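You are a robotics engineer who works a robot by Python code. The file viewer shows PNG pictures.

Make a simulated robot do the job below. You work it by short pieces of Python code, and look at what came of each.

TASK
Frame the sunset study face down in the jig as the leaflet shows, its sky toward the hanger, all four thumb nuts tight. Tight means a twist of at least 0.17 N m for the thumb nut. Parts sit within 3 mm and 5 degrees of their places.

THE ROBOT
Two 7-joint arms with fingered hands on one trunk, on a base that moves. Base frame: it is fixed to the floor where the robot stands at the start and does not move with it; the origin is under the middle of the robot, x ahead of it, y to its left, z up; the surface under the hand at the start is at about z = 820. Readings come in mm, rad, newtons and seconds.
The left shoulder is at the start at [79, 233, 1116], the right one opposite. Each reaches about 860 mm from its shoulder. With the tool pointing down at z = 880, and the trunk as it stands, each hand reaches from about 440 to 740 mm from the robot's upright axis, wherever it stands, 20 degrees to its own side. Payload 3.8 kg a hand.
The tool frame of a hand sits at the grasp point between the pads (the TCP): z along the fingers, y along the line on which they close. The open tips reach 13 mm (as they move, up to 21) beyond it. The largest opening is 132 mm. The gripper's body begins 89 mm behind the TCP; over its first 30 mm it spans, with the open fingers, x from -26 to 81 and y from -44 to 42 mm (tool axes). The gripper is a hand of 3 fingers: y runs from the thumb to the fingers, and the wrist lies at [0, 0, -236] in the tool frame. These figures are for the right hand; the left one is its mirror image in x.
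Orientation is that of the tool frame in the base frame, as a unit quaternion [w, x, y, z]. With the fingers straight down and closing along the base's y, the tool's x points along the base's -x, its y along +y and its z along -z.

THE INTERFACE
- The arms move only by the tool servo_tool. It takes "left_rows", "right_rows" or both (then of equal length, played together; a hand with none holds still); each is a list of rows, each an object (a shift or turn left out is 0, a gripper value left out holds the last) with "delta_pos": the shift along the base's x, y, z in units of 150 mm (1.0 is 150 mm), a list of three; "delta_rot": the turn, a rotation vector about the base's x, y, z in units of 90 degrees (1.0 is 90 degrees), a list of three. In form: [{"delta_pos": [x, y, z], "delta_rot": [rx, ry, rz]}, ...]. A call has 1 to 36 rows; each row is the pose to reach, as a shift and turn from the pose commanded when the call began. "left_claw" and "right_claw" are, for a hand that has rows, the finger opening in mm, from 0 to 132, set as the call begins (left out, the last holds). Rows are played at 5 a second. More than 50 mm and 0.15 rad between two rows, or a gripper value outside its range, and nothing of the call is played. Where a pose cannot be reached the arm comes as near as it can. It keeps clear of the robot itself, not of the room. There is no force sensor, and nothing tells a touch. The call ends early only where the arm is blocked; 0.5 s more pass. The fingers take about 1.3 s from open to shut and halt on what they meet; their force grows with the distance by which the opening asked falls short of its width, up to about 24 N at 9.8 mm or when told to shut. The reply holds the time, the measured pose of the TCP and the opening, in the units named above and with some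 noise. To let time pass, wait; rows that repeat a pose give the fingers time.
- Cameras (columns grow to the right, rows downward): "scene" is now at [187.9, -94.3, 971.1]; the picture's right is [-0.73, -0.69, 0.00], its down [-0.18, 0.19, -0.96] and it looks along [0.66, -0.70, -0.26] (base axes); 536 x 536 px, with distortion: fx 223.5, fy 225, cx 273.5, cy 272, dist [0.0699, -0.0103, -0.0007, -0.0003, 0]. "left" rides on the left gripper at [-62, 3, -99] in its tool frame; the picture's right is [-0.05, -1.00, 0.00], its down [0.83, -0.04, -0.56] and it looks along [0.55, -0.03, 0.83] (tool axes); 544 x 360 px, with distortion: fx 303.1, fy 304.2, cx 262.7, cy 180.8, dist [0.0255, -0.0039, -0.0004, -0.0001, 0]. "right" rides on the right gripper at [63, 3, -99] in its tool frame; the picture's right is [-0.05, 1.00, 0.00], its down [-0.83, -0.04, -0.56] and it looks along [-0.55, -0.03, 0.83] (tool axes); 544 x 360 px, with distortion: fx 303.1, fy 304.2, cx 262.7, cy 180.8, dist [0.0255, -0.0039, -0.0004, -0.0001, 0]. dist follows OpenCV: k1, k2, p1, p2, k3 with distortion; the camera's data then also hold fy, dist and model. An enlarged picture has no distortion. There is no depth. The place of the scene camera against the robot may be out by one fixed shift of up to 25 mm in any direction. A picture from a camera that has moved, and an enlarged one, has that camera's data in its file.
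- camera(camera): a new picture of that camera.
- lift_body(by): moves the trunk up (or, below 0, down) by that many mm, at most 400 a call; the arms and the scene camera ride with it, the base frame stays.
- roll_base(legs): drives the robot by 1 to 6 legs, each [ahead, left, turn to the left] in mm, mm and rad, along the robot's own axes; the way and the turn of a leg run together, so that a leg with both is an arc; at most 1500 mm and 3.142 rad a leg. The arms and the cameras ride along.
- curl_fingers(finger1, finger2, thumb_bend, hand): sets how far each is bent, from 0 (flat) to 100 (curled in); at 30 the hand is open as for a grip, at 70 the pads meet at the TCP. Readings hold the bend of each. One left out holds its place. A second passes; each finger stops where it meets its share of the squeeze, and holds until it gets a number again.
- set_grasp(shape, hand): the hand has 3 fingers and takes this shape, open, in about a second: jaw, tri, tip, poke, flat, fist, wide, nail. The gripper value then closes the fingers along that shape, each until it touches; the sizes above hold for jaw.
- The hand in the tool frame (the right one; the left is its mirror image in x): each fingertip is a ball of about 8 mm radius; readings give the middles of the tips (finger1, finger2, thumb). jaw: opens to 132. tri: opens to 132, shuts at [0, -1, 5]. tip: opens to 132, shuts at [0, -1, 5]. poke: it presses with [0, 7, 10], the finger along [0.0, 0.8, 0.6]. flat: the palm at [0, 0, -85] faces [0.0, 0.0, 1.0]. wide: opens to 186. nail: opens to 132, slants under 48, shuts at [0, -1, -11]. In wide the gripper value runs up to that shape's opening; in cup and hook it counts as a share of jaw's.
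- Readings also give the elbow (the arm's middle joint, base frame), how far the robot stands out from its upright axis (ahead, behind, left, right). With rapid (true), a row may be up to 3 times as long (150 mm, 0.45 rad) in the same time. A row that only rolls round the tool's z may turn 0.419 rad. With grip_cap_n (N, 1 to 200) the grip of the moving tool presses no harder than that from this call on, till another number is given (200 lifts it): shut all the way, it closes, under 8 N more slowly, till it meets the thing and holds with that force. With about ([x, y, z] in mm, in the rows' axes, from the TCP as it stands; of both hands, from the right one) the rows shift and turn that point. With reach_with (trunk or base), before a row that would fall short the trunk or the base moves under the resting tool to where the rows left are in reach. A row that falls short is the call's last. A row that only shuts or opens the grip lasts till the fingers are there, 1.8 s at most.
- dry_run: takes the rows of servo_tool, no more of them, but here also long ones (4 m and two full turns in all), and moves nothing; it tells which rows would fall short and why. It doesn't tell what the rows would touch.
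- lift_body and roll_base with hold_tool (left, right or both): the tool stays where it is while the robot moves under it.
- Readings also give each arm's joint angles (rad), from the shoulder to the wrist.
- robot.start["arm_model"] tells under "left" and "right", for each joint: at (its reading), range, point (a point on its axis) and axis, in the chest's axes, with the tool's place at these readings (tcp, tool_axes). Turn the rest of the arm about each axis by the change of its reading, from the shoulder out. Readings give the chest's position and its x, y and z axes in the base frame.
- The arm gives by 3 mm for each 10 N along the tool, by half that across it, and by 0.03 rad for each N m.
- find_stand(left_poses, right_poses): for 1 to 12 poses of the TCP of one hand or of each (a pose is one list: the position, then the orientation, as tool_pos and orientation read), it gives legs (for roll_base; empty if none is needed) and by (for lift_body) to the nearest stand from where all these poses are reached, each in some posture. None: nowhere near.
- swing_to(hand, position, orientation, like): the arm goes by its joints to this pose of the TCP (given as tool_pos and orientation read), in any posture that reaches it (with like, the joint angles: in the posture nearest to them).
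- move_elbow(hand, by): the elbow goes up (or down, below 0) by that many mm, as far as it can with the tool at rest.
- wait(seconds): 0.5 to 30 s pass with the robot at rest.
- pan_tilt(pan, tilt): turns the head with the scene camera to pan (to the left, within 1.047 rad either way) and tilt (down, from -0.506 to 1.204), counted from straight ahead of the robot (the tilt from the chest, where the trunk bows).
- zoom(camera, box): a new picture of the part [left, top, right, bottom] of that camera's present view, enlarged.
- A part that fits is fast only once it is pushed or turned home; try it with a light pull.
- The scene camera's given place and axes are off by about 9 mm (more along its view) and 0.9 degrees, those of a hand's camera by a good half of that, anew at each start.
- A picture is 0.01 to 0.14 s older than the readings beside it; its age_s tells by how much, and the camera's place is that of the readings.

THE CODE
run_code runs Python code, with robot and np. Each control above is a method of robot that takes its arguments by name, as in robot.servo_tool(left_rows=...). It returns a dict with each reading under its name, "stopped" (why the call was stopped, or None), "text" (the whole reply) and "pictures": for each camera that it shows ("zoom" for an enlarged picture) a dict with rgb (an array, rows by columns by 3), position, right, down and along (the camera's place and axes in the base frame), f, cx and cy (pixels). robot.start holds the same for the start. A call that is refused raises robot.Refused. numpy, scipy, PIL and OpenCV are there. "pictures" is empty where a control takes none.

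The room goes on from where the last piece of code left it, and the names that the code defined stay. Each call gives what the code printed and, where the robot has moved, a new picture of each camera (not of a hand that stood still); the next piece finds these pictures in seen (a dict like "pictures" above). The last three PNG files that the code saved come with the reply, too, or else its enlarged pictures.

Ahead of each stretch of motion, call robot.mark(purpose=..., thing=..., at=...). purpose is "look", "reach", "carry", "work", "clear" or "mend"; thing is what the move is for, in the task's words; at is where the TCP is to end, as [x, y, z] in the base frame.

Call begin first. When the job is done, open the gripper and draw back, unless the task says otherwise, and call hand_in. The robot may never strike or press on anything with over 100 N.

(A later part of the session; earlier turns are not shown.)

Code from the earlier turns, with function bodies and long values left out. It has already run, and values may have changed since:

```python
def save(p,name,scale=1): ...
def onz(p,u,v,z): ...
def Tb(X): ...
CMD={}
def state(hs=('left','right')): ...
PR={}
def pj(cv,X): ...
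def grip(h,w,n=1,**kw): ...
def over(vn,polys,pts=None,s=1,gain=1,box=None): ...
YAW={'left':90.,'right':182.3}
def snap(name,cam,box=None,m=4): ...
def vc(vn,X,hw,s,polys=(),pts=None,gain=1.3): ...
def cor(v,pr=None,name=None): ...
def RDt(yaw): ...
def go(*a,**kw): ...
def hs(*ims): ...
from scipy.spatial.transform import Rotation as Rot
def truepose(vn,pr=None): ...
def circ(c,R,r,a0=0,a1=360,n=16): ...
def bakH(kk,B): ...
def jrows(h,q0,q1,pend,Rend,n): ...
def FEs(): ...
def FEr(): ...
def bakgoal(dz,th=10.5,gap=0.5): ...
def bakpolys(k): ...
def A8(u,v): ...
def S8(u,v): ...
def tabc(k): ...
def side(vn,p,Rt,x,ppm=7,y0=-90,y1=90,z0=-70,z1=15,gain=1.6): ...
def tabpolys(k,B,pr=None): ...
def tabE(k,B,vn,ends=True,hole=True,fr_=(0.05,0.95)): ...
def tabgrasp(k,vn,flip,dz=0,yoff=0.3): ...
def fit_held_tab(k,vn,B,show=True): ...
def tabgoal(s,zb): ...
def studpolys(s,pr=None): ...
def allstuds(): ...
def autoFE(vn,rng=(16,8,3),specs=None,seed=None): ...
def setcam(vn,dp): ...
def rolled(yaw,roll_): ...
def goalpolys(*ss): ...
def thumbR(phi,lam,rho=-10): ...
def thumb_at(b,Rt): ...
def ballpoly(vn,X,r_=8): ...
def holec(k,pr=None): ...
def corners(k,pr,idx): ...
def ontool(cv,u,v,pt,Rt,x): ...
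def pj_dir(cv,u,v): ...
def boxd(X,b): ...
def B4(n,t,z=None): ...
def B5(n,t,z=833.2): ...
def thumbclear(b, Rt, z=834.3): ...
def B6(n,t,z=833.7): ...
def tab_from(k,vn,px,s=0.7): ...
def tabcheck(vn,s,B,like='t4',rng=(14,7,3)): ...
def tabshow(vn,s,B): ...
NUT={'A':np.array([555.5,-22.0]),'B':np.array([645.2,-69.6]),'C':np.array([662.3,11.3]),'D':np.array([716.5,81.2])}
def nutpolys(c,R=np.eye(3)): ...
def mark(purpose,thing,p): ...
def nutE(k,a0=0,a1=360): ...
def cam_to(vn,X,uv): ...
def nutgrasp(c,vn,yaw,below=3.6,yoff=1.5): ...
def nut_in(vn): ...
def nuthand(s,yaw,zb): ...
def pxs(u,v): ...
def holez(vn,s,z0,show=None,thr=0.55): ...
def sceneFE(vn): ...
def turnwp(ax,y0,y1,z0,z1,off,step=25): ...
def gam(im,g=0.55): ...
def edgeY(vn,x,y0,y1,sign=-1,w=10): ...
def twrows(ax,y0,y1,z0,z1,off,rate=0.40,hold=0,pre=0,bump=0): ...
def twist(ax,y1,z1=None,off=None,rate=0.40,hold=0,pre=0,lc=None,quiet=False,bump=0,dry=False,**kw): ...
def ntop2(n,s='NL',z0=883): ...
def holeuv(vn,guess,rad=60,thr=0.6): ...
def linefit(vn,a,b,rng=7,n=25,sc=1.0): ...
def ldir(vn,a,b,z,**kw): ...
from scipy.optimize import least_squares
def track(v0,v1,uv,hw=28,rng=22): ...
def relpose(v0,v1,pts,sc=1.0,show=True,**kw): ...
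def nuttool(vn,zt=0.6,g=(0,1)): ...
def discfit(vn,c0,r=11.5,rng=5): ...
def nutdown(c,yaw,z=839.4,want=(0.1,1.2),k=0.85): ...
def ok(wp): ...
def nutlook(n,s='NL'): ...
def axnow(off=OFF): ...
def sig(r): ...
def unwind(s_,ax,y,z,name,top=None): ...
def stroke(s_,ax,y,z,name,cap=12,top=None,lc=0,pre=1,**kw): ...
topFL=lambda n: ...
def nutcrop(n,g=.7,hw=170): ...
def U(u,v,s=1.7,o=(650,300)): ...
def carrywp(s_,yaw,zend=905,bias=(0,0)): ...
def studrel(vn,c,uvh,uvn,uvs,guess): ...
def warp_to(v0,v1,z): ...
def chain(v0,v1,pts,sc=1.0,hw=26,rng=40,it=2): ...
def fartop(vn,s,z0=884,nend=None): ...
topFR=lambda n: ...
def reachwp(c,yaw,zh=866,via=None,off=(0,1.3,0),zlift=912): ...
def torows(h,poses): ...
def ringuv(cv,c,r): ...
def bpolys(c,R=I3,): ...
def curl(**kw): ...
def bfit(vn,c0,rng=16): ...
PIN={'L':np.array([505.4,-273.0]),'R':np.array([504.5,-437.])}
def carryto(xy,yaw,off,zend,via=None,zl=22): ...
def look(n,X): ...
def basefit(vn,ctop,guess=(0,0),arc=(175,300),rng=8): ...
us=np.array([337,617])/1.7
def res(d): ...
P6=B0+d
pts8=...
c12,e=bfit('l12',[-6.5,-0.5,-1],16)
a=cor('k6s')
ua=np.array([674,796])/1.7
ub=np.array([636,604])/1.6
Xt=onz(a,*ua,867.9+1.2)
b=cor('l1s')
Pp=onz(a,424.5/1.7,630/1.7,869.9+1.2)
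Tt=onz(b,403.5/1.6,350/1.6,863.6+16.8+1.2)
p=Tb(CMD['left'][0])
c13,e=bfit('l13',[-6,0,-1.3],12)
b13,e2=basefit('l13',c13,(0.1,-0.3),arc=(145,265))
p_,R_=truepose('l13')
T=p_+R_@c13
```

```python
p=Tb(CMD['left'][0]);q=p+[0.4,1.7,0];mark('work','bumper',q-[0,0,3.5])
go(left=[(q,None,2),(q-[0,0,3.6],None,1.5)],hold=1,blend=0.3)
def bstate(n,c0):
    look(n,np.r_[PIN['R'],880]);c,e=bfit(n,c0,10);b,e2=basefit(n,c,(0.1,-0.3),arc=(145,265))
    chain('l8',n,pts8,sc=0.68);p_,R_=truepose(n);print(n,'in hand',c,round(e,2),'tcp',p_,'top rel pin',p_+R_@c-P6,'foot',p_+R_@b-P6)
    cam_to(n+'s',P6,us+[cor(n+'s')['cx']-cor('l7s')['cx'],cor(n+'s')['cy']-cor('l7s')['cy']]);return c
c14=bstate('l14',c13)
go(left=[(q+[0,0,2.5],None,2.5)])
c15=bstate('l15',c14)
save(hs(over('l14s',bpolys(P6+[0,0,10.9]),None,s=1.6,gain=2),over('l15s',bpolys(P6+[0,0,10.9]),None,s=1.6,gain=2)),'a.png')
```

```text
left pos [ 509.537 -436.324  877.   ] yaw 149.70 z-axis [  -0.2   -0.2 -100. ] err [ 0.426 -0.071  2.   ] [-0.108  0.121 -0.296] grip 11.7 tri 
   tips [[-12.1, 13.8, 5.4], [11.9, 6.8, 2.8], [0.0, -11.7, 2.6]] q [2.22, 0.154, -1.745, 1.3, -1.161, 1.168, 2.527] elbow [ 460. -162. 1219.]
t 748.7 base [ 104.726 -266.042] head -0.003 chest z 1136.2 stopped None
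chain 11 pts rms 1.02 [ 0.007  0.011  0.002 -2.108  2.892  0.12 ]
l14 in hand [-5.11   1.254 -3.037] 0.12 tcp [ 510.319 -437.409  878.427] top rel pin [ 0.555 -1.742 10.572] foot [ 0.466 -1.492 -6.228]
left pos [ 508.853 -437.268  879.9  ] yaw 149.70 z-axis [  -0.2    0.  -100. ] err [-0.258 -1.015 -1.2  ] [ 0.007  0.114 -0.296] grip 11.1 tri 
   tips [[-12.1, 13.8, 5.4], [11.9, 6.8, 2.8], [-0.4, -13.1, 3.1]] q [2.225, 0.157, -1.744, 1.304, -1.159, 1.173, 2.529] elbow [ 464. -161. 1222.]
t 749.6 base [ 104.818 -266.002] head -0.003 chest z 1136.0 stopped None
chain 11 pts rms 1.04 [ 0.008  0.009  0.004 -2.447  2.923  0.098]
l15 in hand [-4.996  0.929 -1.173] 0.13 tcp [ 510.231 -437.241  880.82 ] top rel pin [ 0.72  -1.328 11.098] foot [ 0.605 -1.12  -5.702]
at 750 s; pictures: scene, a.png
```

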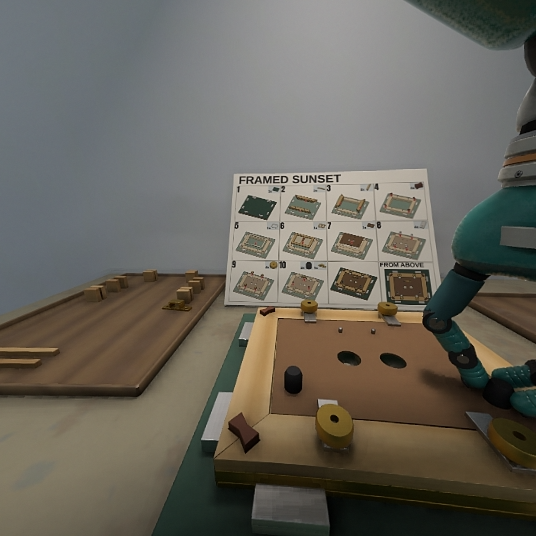

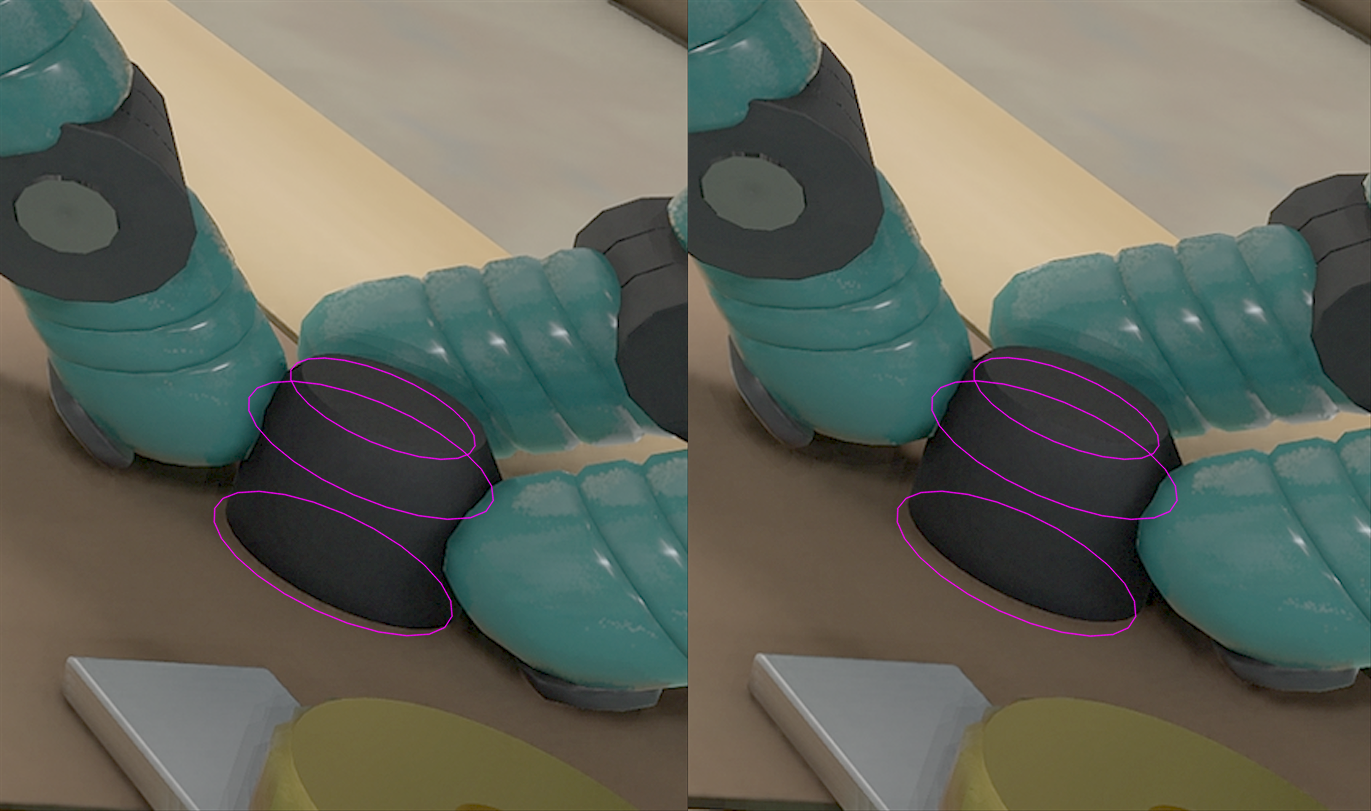

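```python
mark('clear','bumper',Tb(CMD['left'][0]))
r=grip('left',30)
c16=bstate('l16',[-5.2,0.7,0.8])
save(over('l16s',bpolys(P6+[0,0,10.9]),None,s=1.6,gain=2),'a.png')
# the hanger, from the stills taken at the second and third nut
for vn,cN,g in (('x1',NUT['B'],[-1.7,1.2,27.2]),('x2',NUT['B'],[.6,1.1,2]),('y1',NUT['C'],[-.26,1.6,26.5]),('y2',NUT['C'],[.2,1.2,1.06])):
    pt,Rt=truepose(vn);c,e=discfit(vn,g,rng=4);Xn=pt+Rt@c;print(vn,Xn);setcam(vn,np.r_[cN,838.7]-Xn)
save(hs(vc('x2',[728,-51,835],300,1.2,gain=1.5),vc('y1',[728,-51,835],300,1.2,gain=1.5)),'b.png')
```

```text
left pos [ 509.957 -436.798  882.1  ] yaw 149.70 z-axis [  -0.    -0.2 -100. ] err [ 0.846 -0.545  1.   ] [-0.114  0.007 -0.296] grip 30.4 tri 
   tips [[-11.4, 22.7, 4.6], [11.6, 23.7, 4.8], [-0.3, -23.7, 3.9]] q [2.227, 0.157, -1.742, 1.304, -1.159, 1.175, 2.527] elbow [ 457. -161. 1224.]
t 751.1 base [ 104.818 -266.002] head -0.003 chest z 1136.1 stopped None
chain 11 pts rms 0.77 [ 0.005  0.01   0.003 -1.44   2.644  0.238]
l16 in hand [-5.165  0.872  0.769] 0.23 tcp [ 510.407 -437.425  882.29 ] top rel pin [ 0.772 -1.358 10.623] foot [ 0.68  -1.127 -6.176]
x1 [643.905 -69.721 839.254]
x2 [643.084 -69.258 840.301]
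y1 [659.754  11.672 840.032]
y2 [659.105  11.78  839.963]
at 751 s; pictures: scene, left, a.png, b.png
```

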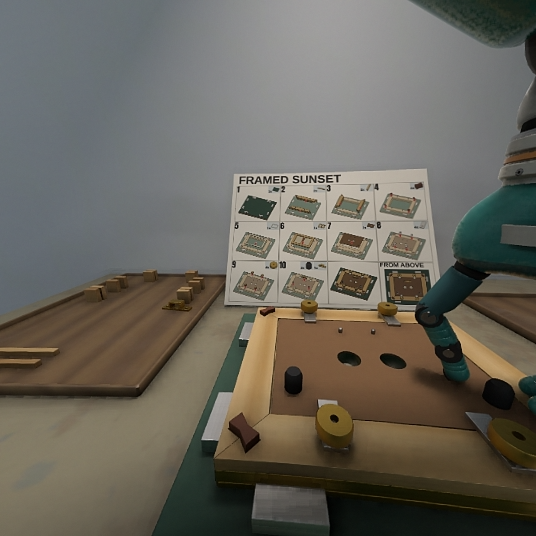

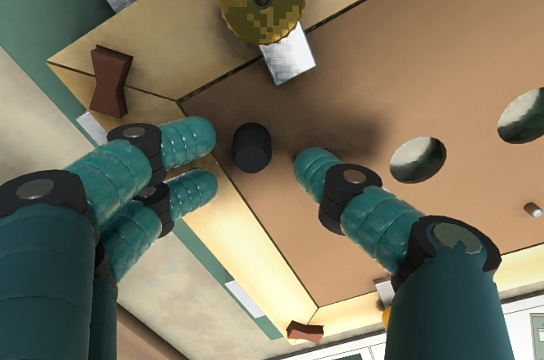

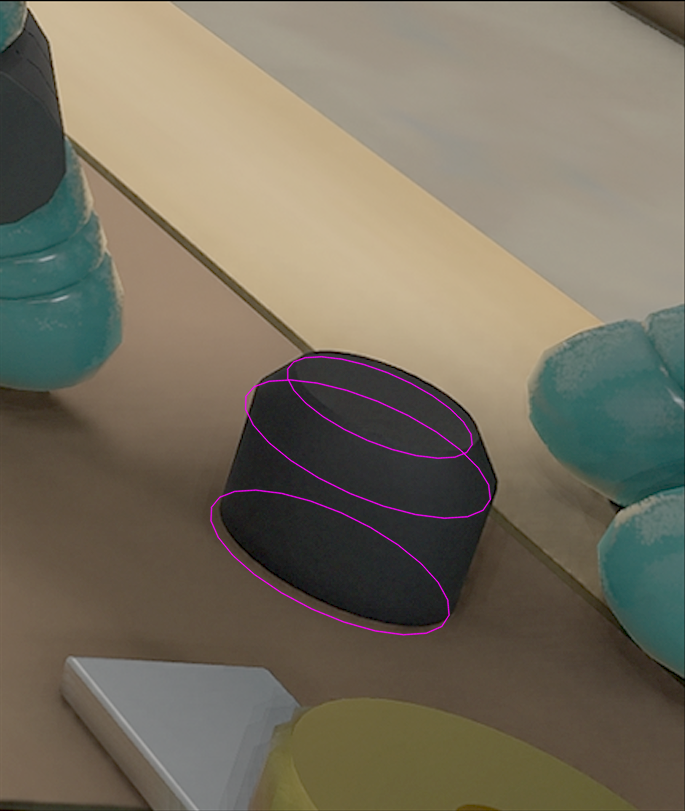

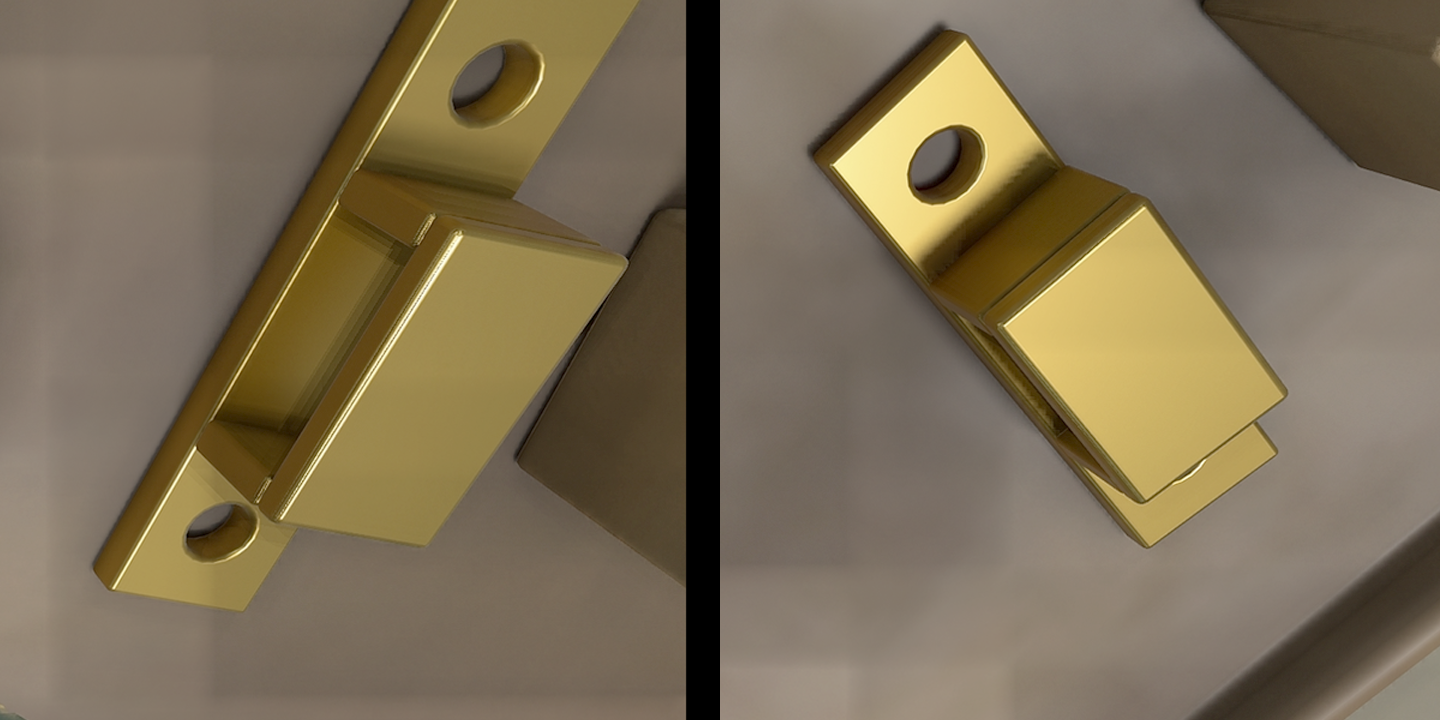

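```python
cx2=cor('x2');cy1=cor('y1');cx1=cor('x1')
def cu(vn,uv,X=(728,-51,835),hw=300,s=1.2,dx=0):
    return pj(cor(vn),np.array(X,float))[0]-hw+(np.array(uv,float)-[dx,0])/s
ux1=lambda u,v:np.array([1500+u/1.6,60+v/1.6])
# model points: (along, across, level) with across +1 on the far side, along +1 to the left; levels: floor, plate top, bridge top
OB=[('x2',cu('x2',(497,84)),('h',1,0,1)),('x2',cu('x2',(222,532)),('h',-1,0,1)),('x2',cu('x2',(457,228)),('b',1,-1,2)),('x2',cu('x2',(630,261)),('b',1,1,2)),('x2',cu('x2',(277,521)),('b',-1,-1,2)),('x2',cu('x2',(426,547)),('b',-1,1,2)),
    ('x2',cu('x2',(110,590)),('p',-1,-1,1)),('x2',cu('x2',(244,612)),('p',-1,1,1)),('x2',cu('x2',(92,568)),('p',-1,-1,0)),
    ('y1',cu('y1',(947,165),dx=720),('h',1,0,1)),('y1',cu('y1',(1147,203),dx=720),('b',1,1,2)),('y1',cu('y1',(1000,325),dx=720),('b',1,-1,2)),('y1',cu('y1',(1289,395),dx=720),('b',-1,1,2)),('y1',cu('y1',(1143,504),dx=720),('b',-1,-1,2)),
    ('y1',cu('y1',(967,35),dx=720),('p',1,1,1)),('y1',cu('y1',(829,165),dx=720),('p',1,-1,1)),('y1',cu('y1',(1279,453),dx=720),('p',-1,1,1)),('y1',cu('y1',(1148,549),dx=720),('p',-1,-1,1)),('y1',cu('y1',(812,152),dx=720),('p',1,-1,0)),
    ('x1',ux1(538,234),('h',1,0,1)),('x1',ux1(251,775),('h',-1,0,1)),('x1',ux1(505,88),('p',1,-1,1)),('x1',ux1(696,128),('p',1,1,1)),('x1',ux1(127,849),('p',-1,-1,1)),('x1',ux1(282,875),('p',-1,1,1)),('x1',ux1(482,390),('b',1,-1,2)),('x1',ux1(675,428),('b',1,1,2)),('x1',ux1(297,741),('b',-1,-1,2)),('x1',ux1(470,772),('b',-1,1,2))]
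def hpt(g,k):
    L={'h':g[0],'b':g[1],'p':g[2]}[k[0]];return np.array([k[2]*g[3],k[1]*L,(0,g[4],g[5])[k[3]]])
def res(p):
    Rm=Rot.from_euler('z',p[2],degrees=True).as_matrix();o=[]
    for vn,uv,k in OB:
        sh={'x2':np.zeros(3),'y1':np.r_[p[9:11],0],'x1':np.r_[p[11:13],0]}[vn]
        o+=list(pj(cor(vn),np.r_[p[:2],824.9]+Rm@hpt(p[3:9],k)+sh)[0]-uv)
    return np.array(o)
s=least_squares(res,[728,-51,0,20,13,30,8,4,17,0,0,0,0]);print(s.x.round(2),np.sqrt(np.mean(s.fun**2)))
HG=s.x[3:9].copy();HP=s.x[:3].copy()
print('block foot',onz(cx1,*ux1(594,692),824.9)-np.r_[s.x[11:13],0],onz(cx1,*ux1(738,390),824.9)-np.r_[s.x[11:13],0],onz(cx2,*cu('x2',(516,460)),824.9),onz(cy1,*cu('y1',(1357,167),dx=720),824.9)-np.r_[s.x[9:11],0])
print('rim',onz(cy1,*cu('y1',(1300,630),dx=720),830))
```

```text
[730.22 -50.83  -8.01  19.97  12.08  27.71   6.65   4.11  16.93   0.21  -0.03   0.09  -0.01] 1.0063616046395736
block foot [754.169 -64.214 824.9  ] [754.322 -41.167 824.9  ] [754.169 -64.301 824.9  ] [753.564 -64.353 824.9  ]
rim [722.643 -97.527 830.   ]
at 751 s; pictures: none, as the robot has not moved
```

```python
def hpolys(c,Rm):
    """c: centre of the hanger's underside; Rm: columns across, along, up"""
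    P=lambda x,y,z:np.array(c)+Rm@[x,y,z];rect=lambda a,b,z:np.array([P(a,b,z),P(-a,b,z),P(-a,-b,z),P(a,-b,z),P(a,b,z)])
    return [rect(HG[3],HG[1],HG[5]),rect(HG[3],HG[2],HG[4]),rect(7,28,0),circ(P(0,20,HG[4]),Rm,3.2),circ(P(0,-20,HG[4]),Rm,3.2)]
Ry=lambda a:Rot.from_euler('z',a,degrees=True).as_matrix()
wp=reachwp(HP[:2],172,zh=870,off=(0,1.0,0),via=(640,-200));print(ok(wp))
mark('reach','hanger',wp[-1][0]);r=go(left=wp,lc=34)
snap('h1','left');PR['v_h1']=PR['v_u4'].copy()
Hc=np.r_[HP[:2],824.9];setcam('h1',[0,0,0])
save(vc('h1',Hc+[0,0,8],420,1.7,hpolys(Hc,Ry(HP[2])),gain=1.3),'a.png')
```

```text
True
left pos [729.774 -50.003 872.2  ] yaw 171.77 z-axis [  -0.     0.2 -100. ] err [-0.587 -0.161  2.2  ] [ 0.114  0.015 -0.234] grip 33.1 tri 
   tips [[-12.7, 24.3, 5.0], [12.4, 25.5, 5.4], [-0.1, -25.9, 4.7]] q [1.991, 0.862, -1.868, 1.105, -1.143, 1.234, 1.979] elbow [ 474.   77. 1192.]
t 754.8 base [ 104.818 -266.002] head -0.003 chest z 1130.9 stopped None
at 755 s; pictures: scene, left, a.png
```

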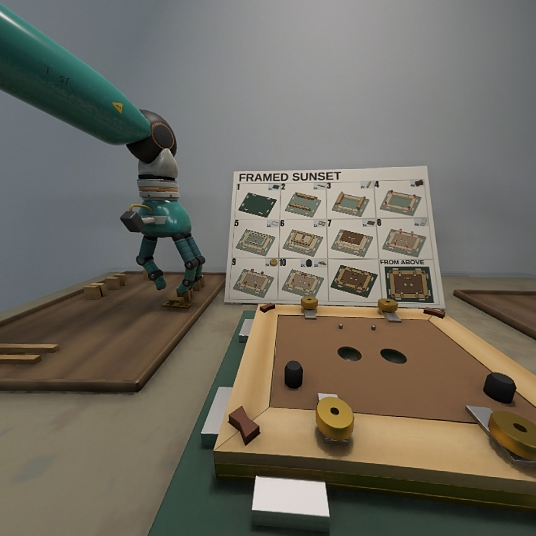

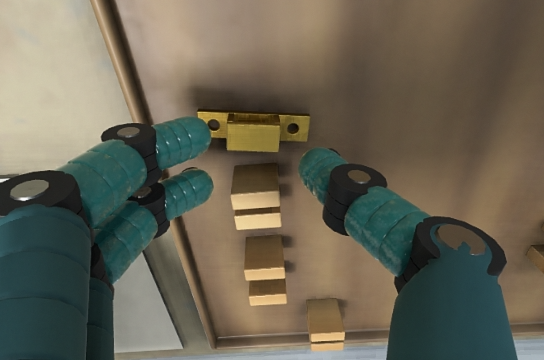

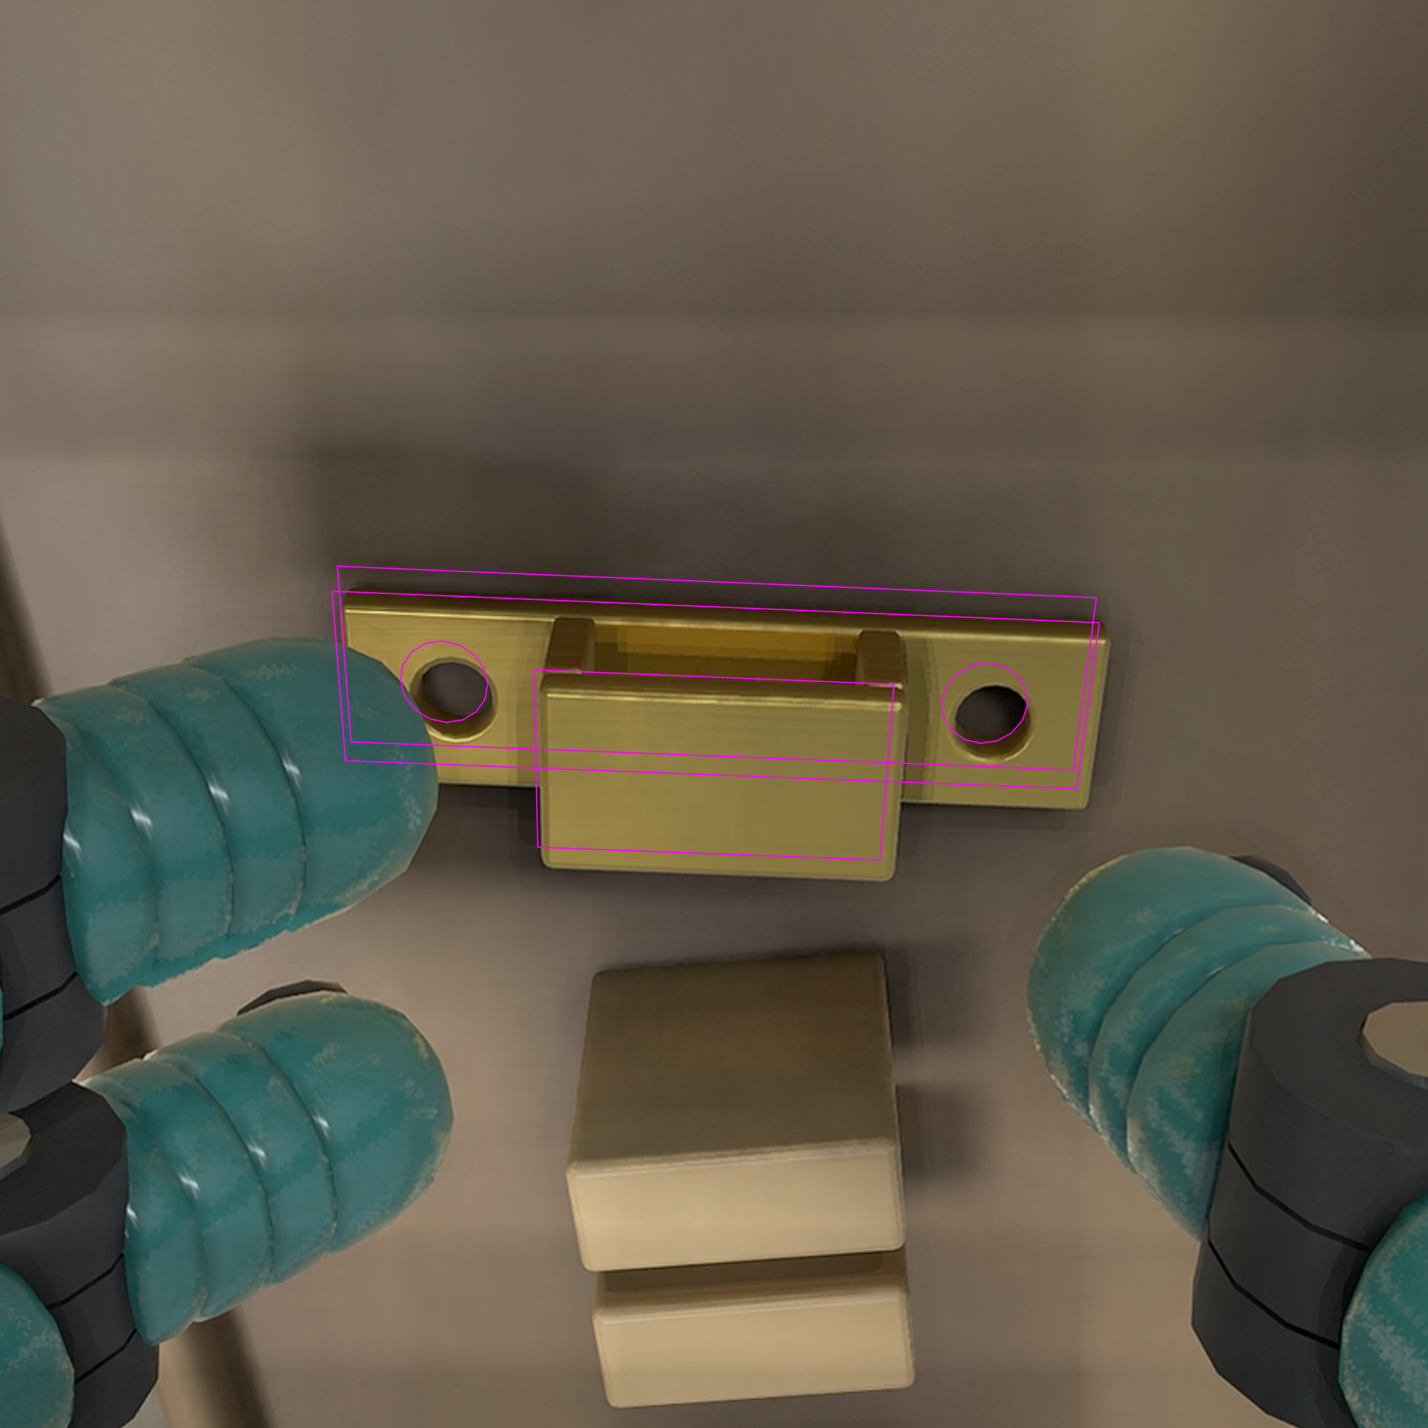

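```python
import inspect
print(state())
print(CMD, YAW)
print(HG,HP,Hc)
print(PR['v_h1'], PR['v_u4'])
```

```text
left pos [729.774 -50.003 872.2  ] yaw 171.77 z-axis [  -0.     0.2 -100. ] err [-0.587 -0.161  2.2  ] [ 0.114  0.015 -0.234] grip 33.1 tri 
   tips [[-12.7, 24.3, 5.0], [12.4, 25.5, 5.4], [-0.1, -25.9, 4.7]] q [1.991, 0.862, -1.868, 1.105, -1.143, 1.234, 1.979] elbow [ 474.   77. 1192.]
right pos [ 550.689 -554.014  999.7  ] yaw 90.09 z-axis [   0.8   -0.6 -100. ] err [ 0.689 -4.014 -0.3  ] [-0.316 -0.478  0.089] grip 26.4 tip 
   tips [[12.3, 21.9, 6.6], [-12.7, 22.3, 5.4], [0.2, -22.6, 4.5]] q [1.599, 1.45, -0.937, 1.962, -1.374, 1.724, 0.922] elbow [ 348. -773. 1183.]
t 754.8 base [ 104.818 -266.002] head -0.003 chest z 1130.9 stopped None
None
{'left': (array([ 652.303, -332.282,  870.   ]), array([[ 0.856, -0.516,  0.   ],
       [-0.516, -0.856, -0.   ],
       [ 0.   ,  0.   , -1.   ]])), 'right': (array([ 290.24 , -721.638, 1000.   ]), array([[-0.392, -0.92 , -0.   ],
       [-0.92 ,  0.392,  0.   ],
       [-0.   ,  0.   , -1.   ]]))} {'left': 172, 'right': 90}
[19.972 12.079 27.706  6.645  4.107 16.928] [730.221 -50.833  -8.008] [730.221 -50.833 824.9  ]
[-0.     0.002 -0.    -1.786  0.792  0.054] [-0.     0.002 -0.    -1.786  0.792  0.054]
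at 755 s; pictures: none, as the robot has not moved
```

```python
print(Ry(10))
print(hpolys(Hc,Ry(HP[2]))[0])
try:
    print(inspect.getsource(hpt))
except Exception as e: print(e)
im=vc('h1',Hc+[0,0,8],420,1.7,hpolys(Hc,Ry(HP[2])))
print(type(im))
save(im,'a.png')
```

```text
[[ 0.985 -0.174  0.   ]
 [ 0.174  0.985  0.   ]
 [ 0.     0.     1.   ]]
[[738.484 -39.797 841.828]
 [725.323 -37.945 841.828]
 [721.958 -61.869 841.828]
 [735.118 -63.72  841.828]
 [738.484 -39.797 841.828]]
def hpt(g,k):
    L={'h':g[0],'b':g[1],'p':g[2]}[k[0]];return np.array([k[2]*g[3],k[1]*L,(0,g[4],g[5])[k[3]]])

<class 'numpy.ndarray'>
at 755 s; pictures: a.png
```

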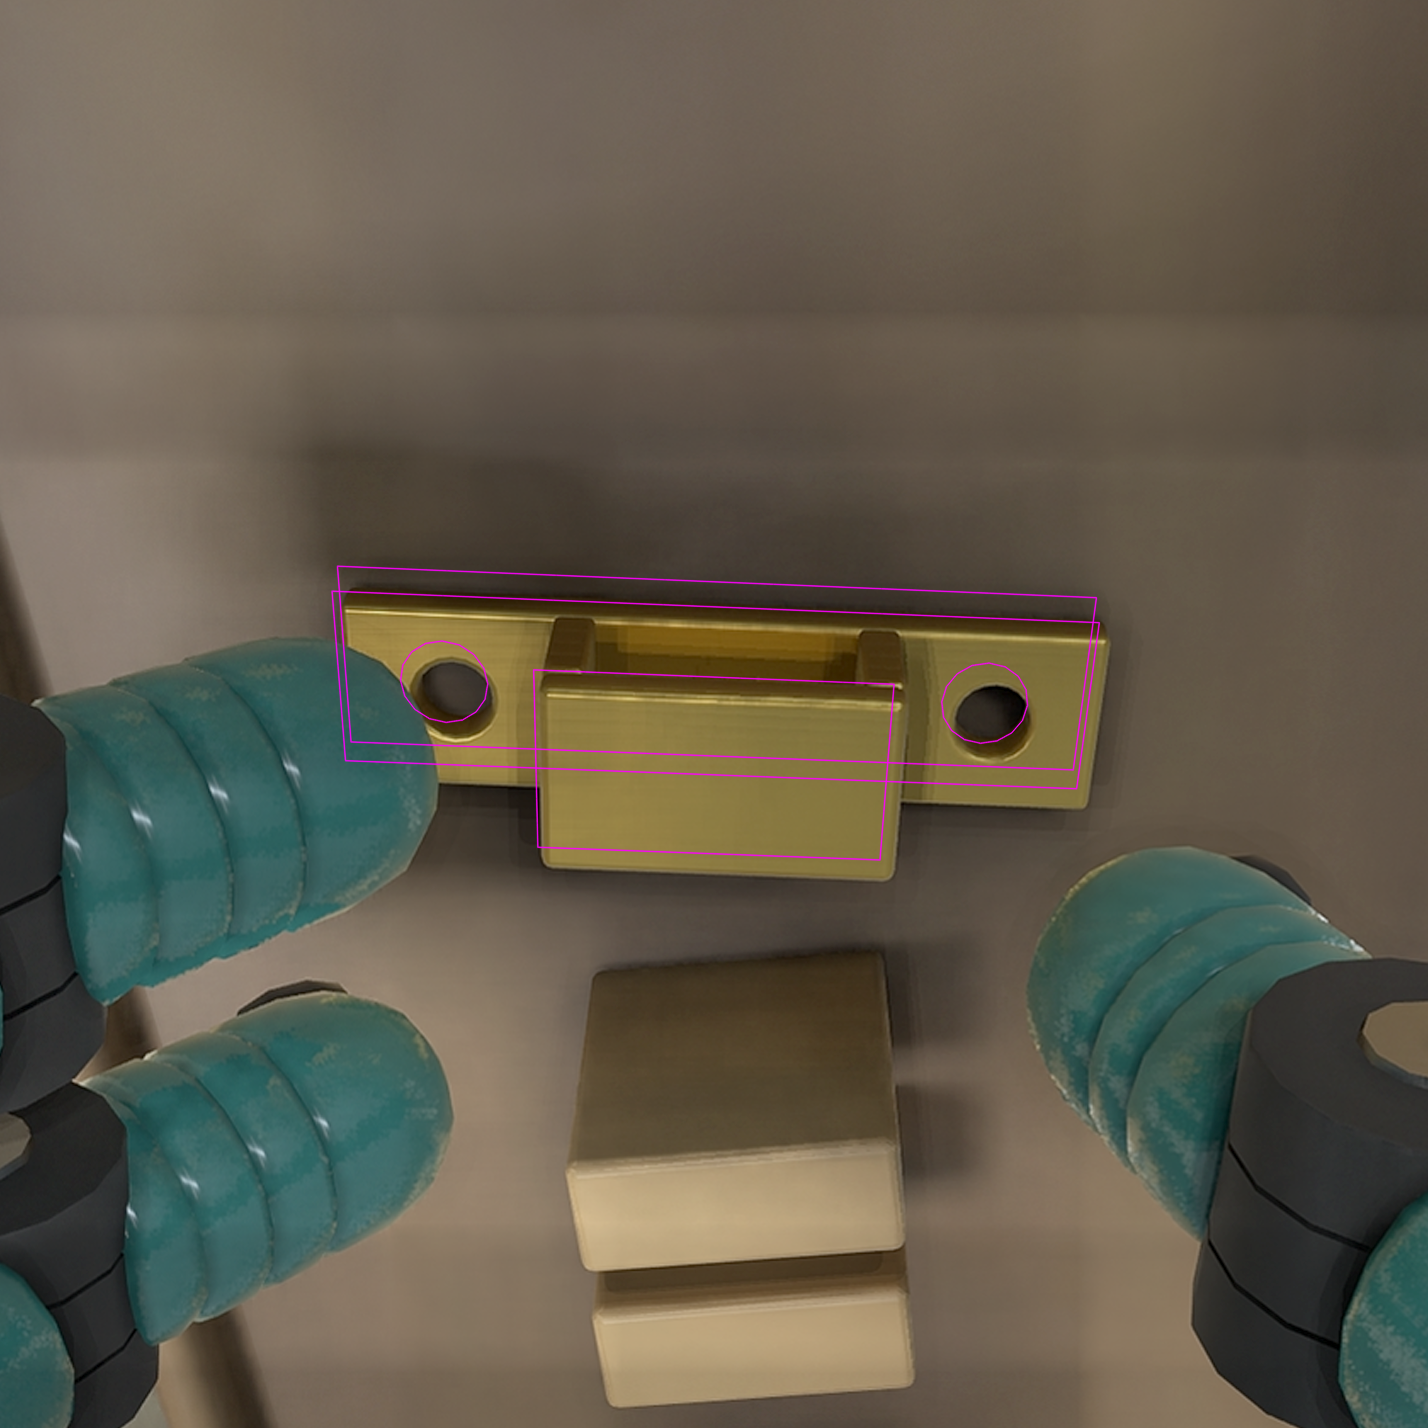

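```python
def uncrop(vn,X,hw,s,pts):
    c_=pj(cor(vn),np.array(X,float))[0];return np.array(pts,float)/s+c_-hw
pts=uncrop('h1',Hc+[0,0,8],420,1.7,[(453,699),(991,720),(543,690),(904,702),(543,866),(892,880),(344,608),(1109,638),(1087,808)])
# model points: x toward camera side (near)= -N ; y +T ; image left = tool +y = -T at yaw 172
def hm(g):
    h,b,p,w,tp,ht=g
    return np.array([[0,-h,tp],[0,h,tp],[-w,-b,ht],[-w,b,ht],[w,-b,ht],[w,b,ht],[-w,-p,tp],[-w,p,tp],[w,p,tp]])
cv=cor('h1')
def res(p,g=None):
    g=[20,p[3],p[4],p[5],p[6],p[7]]
    X=hm(g)@Ry(p[2]).T+[p[0],p[1],824.9+p[8]]
    return np.r_[(pj(cv,X)-pts).ravel(),(p[3]-12)/.3,(p[4]-28)/.3,(p[5]-7)/.3,(p[6]-4)/.3,(p[7]-17)/.5,p[8]/1.0]
s=least_squares(res,[*HP,12,28,7,4,17,0]);print(s.x,s.fun.round(1))
P,Rm=truepose('h1');print(P,Rm)
hc=np.array([s.x[0],s.x[1],824.9+s.x[8]]);print('tool',Rm.T@(hc-P),Rm.T@(hc+[0,0,17]-P), np.degrees(np.arctan2(*(Rm.T@Ry(s.x[2])@[0,-1,0])[[0,1]])))
```

```text
[731.693 -50.292  -7.998  12.254  27.843   6.769   4.002  17.014   0.081] [ 0.9  0.3  0.7  0.3 -0.7 -1.   1.   0.4  1.6  0.7 -0.6 -0.1 -1.6 -0.2 -0.3  0.5 -1.1 -1.   0.8 -0.5 -0.8  0.   0.   0.1]
[731.566 -49.901 872.524] [[ 0.99  -0.142 -0.   ]
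 [-0.142 -0.99   0.005]
 [-0.001 -0.005 -1.   ]]
tool [ 0.239  0.615 47.54 ] [ 0.218  0.527 30.541] 0.1516929671190486
at 755 s; pictures: none, as the robot has not moved
```

```python
wp=nutdown((0.22,0.55),172,z=843.3,want=(0,0.8))
print(wp)
mark('reach','hanger',wp[-1][0])
go(left=wp)
look('h2',Hc)
im=vc('h2',hc+[0,0,10],480,1.5,hpolys(hc,Ry(s.x[2])))
save(im,'a.png')
```

```text
[(array([730.575, -49.658, 857.3  ]), 172, 12), (array([730.575, -49.658, 843.3  ]), 172, 8)]
left pos [729.407 -49.399 843.2  ] yaw 171.77 z-axis [  -0.1    0.4 -100. ] err [-1.168  0.259 -0.1  ] [ 0.227  0.03  -0.234] grip 33.5 tri 
   tips [[-12.7, 24.3, 5.0], [12.4, 25.5, 5.4], [-0.1, -25.9, 4.7]] q [1.946, 0.838, -1.873, 1.089, -1.157, 1.19, 1.979] elbow [ 476.   75. 1180.]
t 756.3 base [ 104.818 -266.002] head -0.003 chest z 1130.9 stopped None
at 756 s; pictures: scene, left, a.png
```

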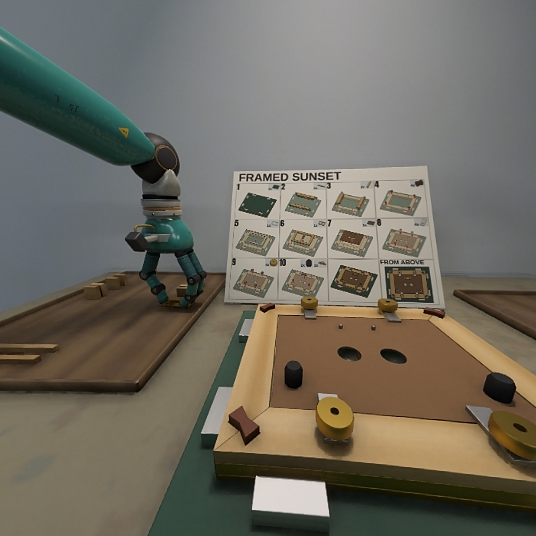

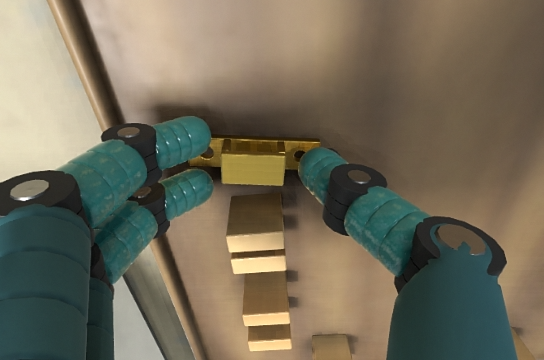

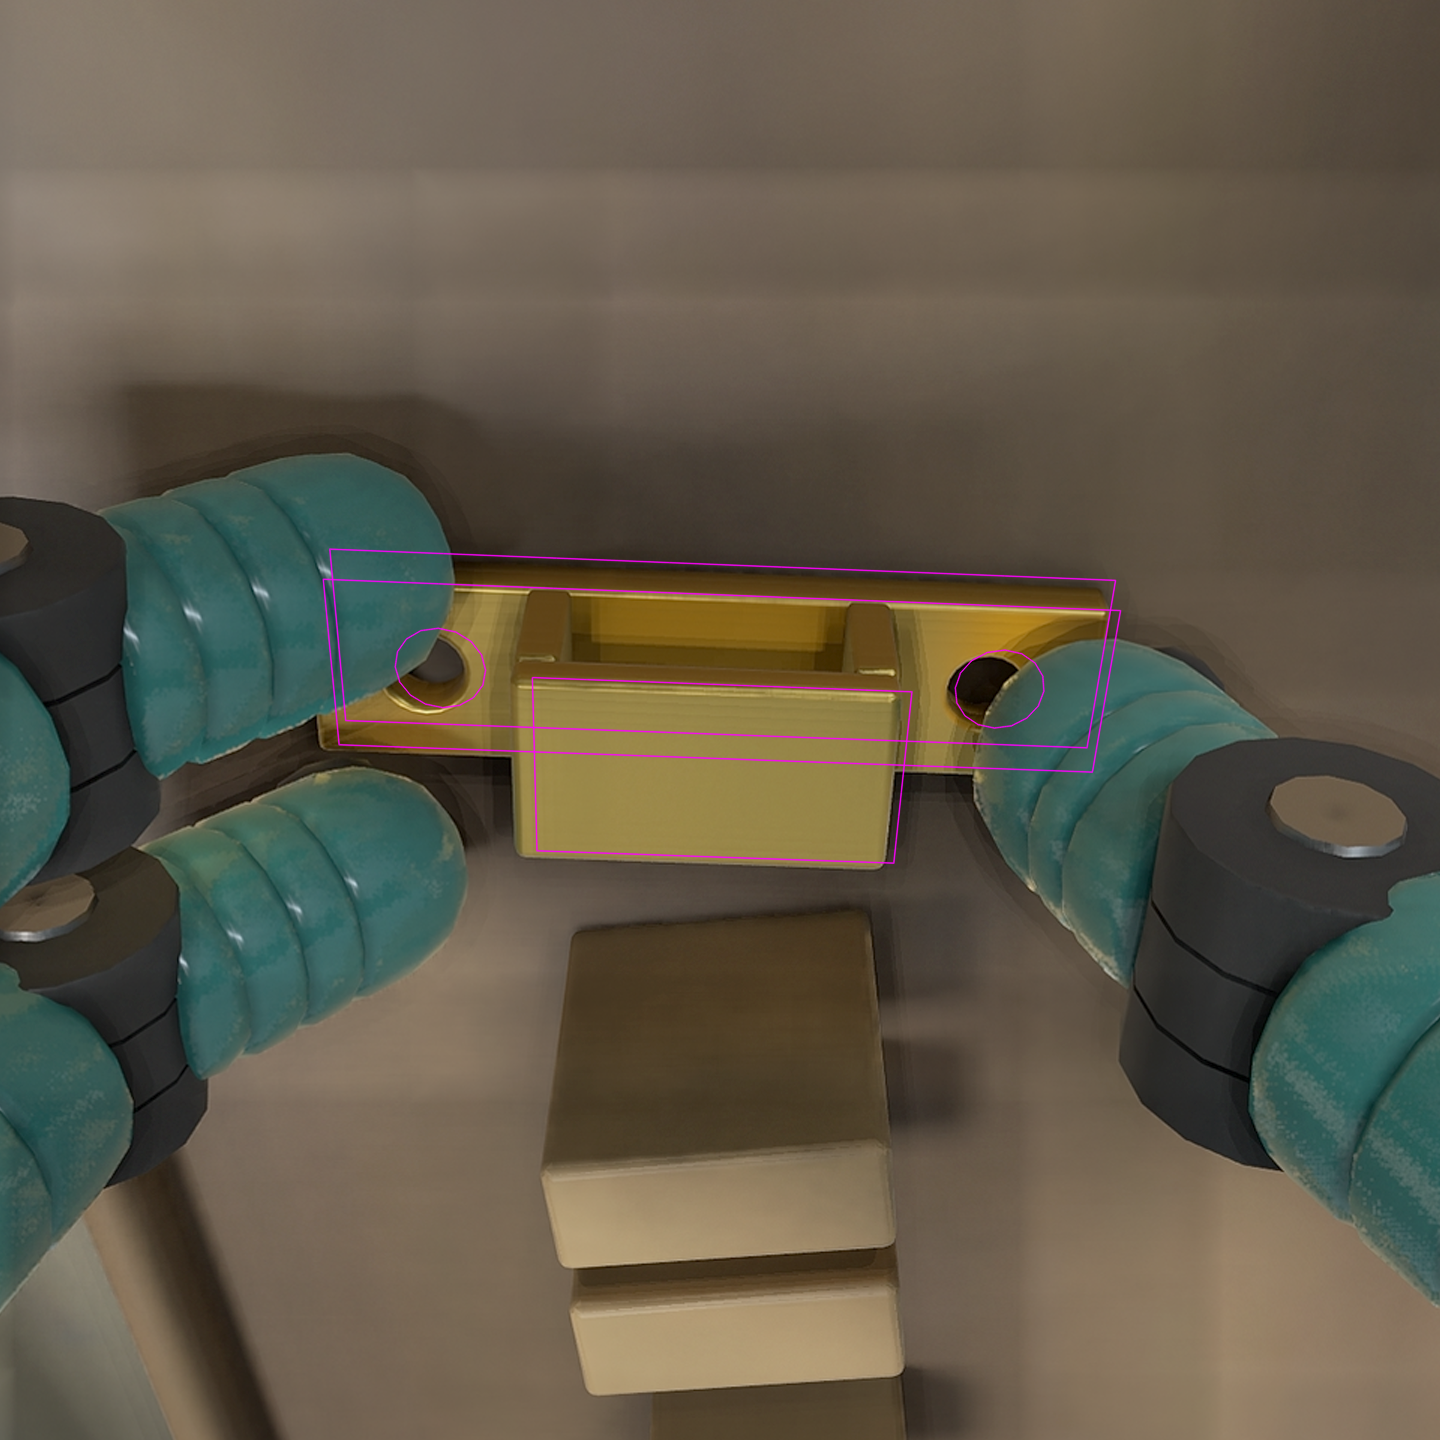

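```python
G=[20,12.25,27.85,6.85,4.0,17.0]
KEY={'hL':0,'hR':1,'bNL':2,'bNR':3,'bFL':4,'bFR':5,'pNL':6,'pNR':7,'pFR':8,'pFL':9}
def hm2(g):
    h,b,p,w,tp,ht=g
    return np.array([[0,-h,tp],[0,h,tp],[-w,-b,ht],[-w,b,ht],[w,-b,ht],[w,b,ht],[-w,-p,tp],[-w,p,tp],[w,p,tp],[w,-p,tp]])
from scipy.spatial.transform import Rotation as Rot_
def hfit(vn,X,hw,sc,obs,c0,yaw0,tilt=False):
    cv=cor(vn);k=[KEY[a] for a in obs];uv=uncrop(vn,X,hw,sc,list(obs.values()))
    def RM(p): return Ry(p[3])@Rot_.from_rotvec(np.radians([p[4],p[5],0])).as_matrix()
    def res(p):
        Xw=hm2(G)[k]@RM(p).T+p[:3]
        return np.r_[(pj(cv,Xw)-uv).ravel(),p[4:6]/(5 if tilt else .01)]
    s=least_squares(res,[*c0,yaw0,0,0]);P,Rm=truepose(vn);c=s.x[:3];R_=RM(s.x)
    print('fit',s.x.round(2),'res',s.fun.round(1));print('TCP',P.round(2),'tool: base',(Rm.T@(c-P)).round(2),'top',(Rm.T@(c+R_@[0,0,17]-P)).round(2),'\n',(Rm.T@R_).round(3))
    return c,R_,Rm.T@(c-P),Rm.T@R_
f=hfit('h2',hc+[0,0,10],480,1.5,dict(bNL=(513,683),bNR=(901,697),bFL=(515,857),bFR=(885,870),pNR=(1108,613),pFL=(318,750),hR=(990,692)),hc,-8)
```

```text
fit [731.39 -51.25 826.05  -8.13  -0.     0.  ] res [-0.9 -2.3 -0.2 -1.4  1.5  1.6 -2.   1.8  2.2 -0.8  1.5  0.2 -1.9  1.1 -0.1  0. ]
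TCP [731.39 -51.34 844.57] tool: base [-0.03 -0.01 18.52] top [-0.01 -0.08  1.52] 
 [[ 1.     0.001  0.001]
 [ 0.001 -1.    -0.004]
 [ 0.001  0.004 -1.   ]]
at 756 s; pictures: none, as the robot has not moved
```

```python
p=Tb(CMD['left'][0])
mark('reach','hanger',p+[0,0,0.7])
go(left=[(p+[0,0,0.7],172,5)],lc=0,hold=4,grip_cap_n=8)
look('h3',Hc)
im=vc('h3',hc+[0,0,10],480,1.5,hpolys(hc,Ry(-8)))
save(im,'a.png')
```

```text
left pos [730.077 -49.439 844.9  ] yaw 171.77 z-axis [  -0.1    0.4 -100. ] err [-0.498  0.219  0.9  ] [ 0.227  0.03  -0.234] grip 20.4 tri 
   tips [[-12.0, 14.1, 5.1], [12.4, 13.8, 5.0], [0.6, -20.8, 4.5]] q [1.944, 0.838, -1.871, 1.082, -1.157, 1.192, 1.974] elbow [ 478.   72. 1182.]
t 758.2 base [ 104.818 -266.002] head -0.003 chest z 1130.8 stopped None
at 758 s; pictures: scene, left, a.png
```

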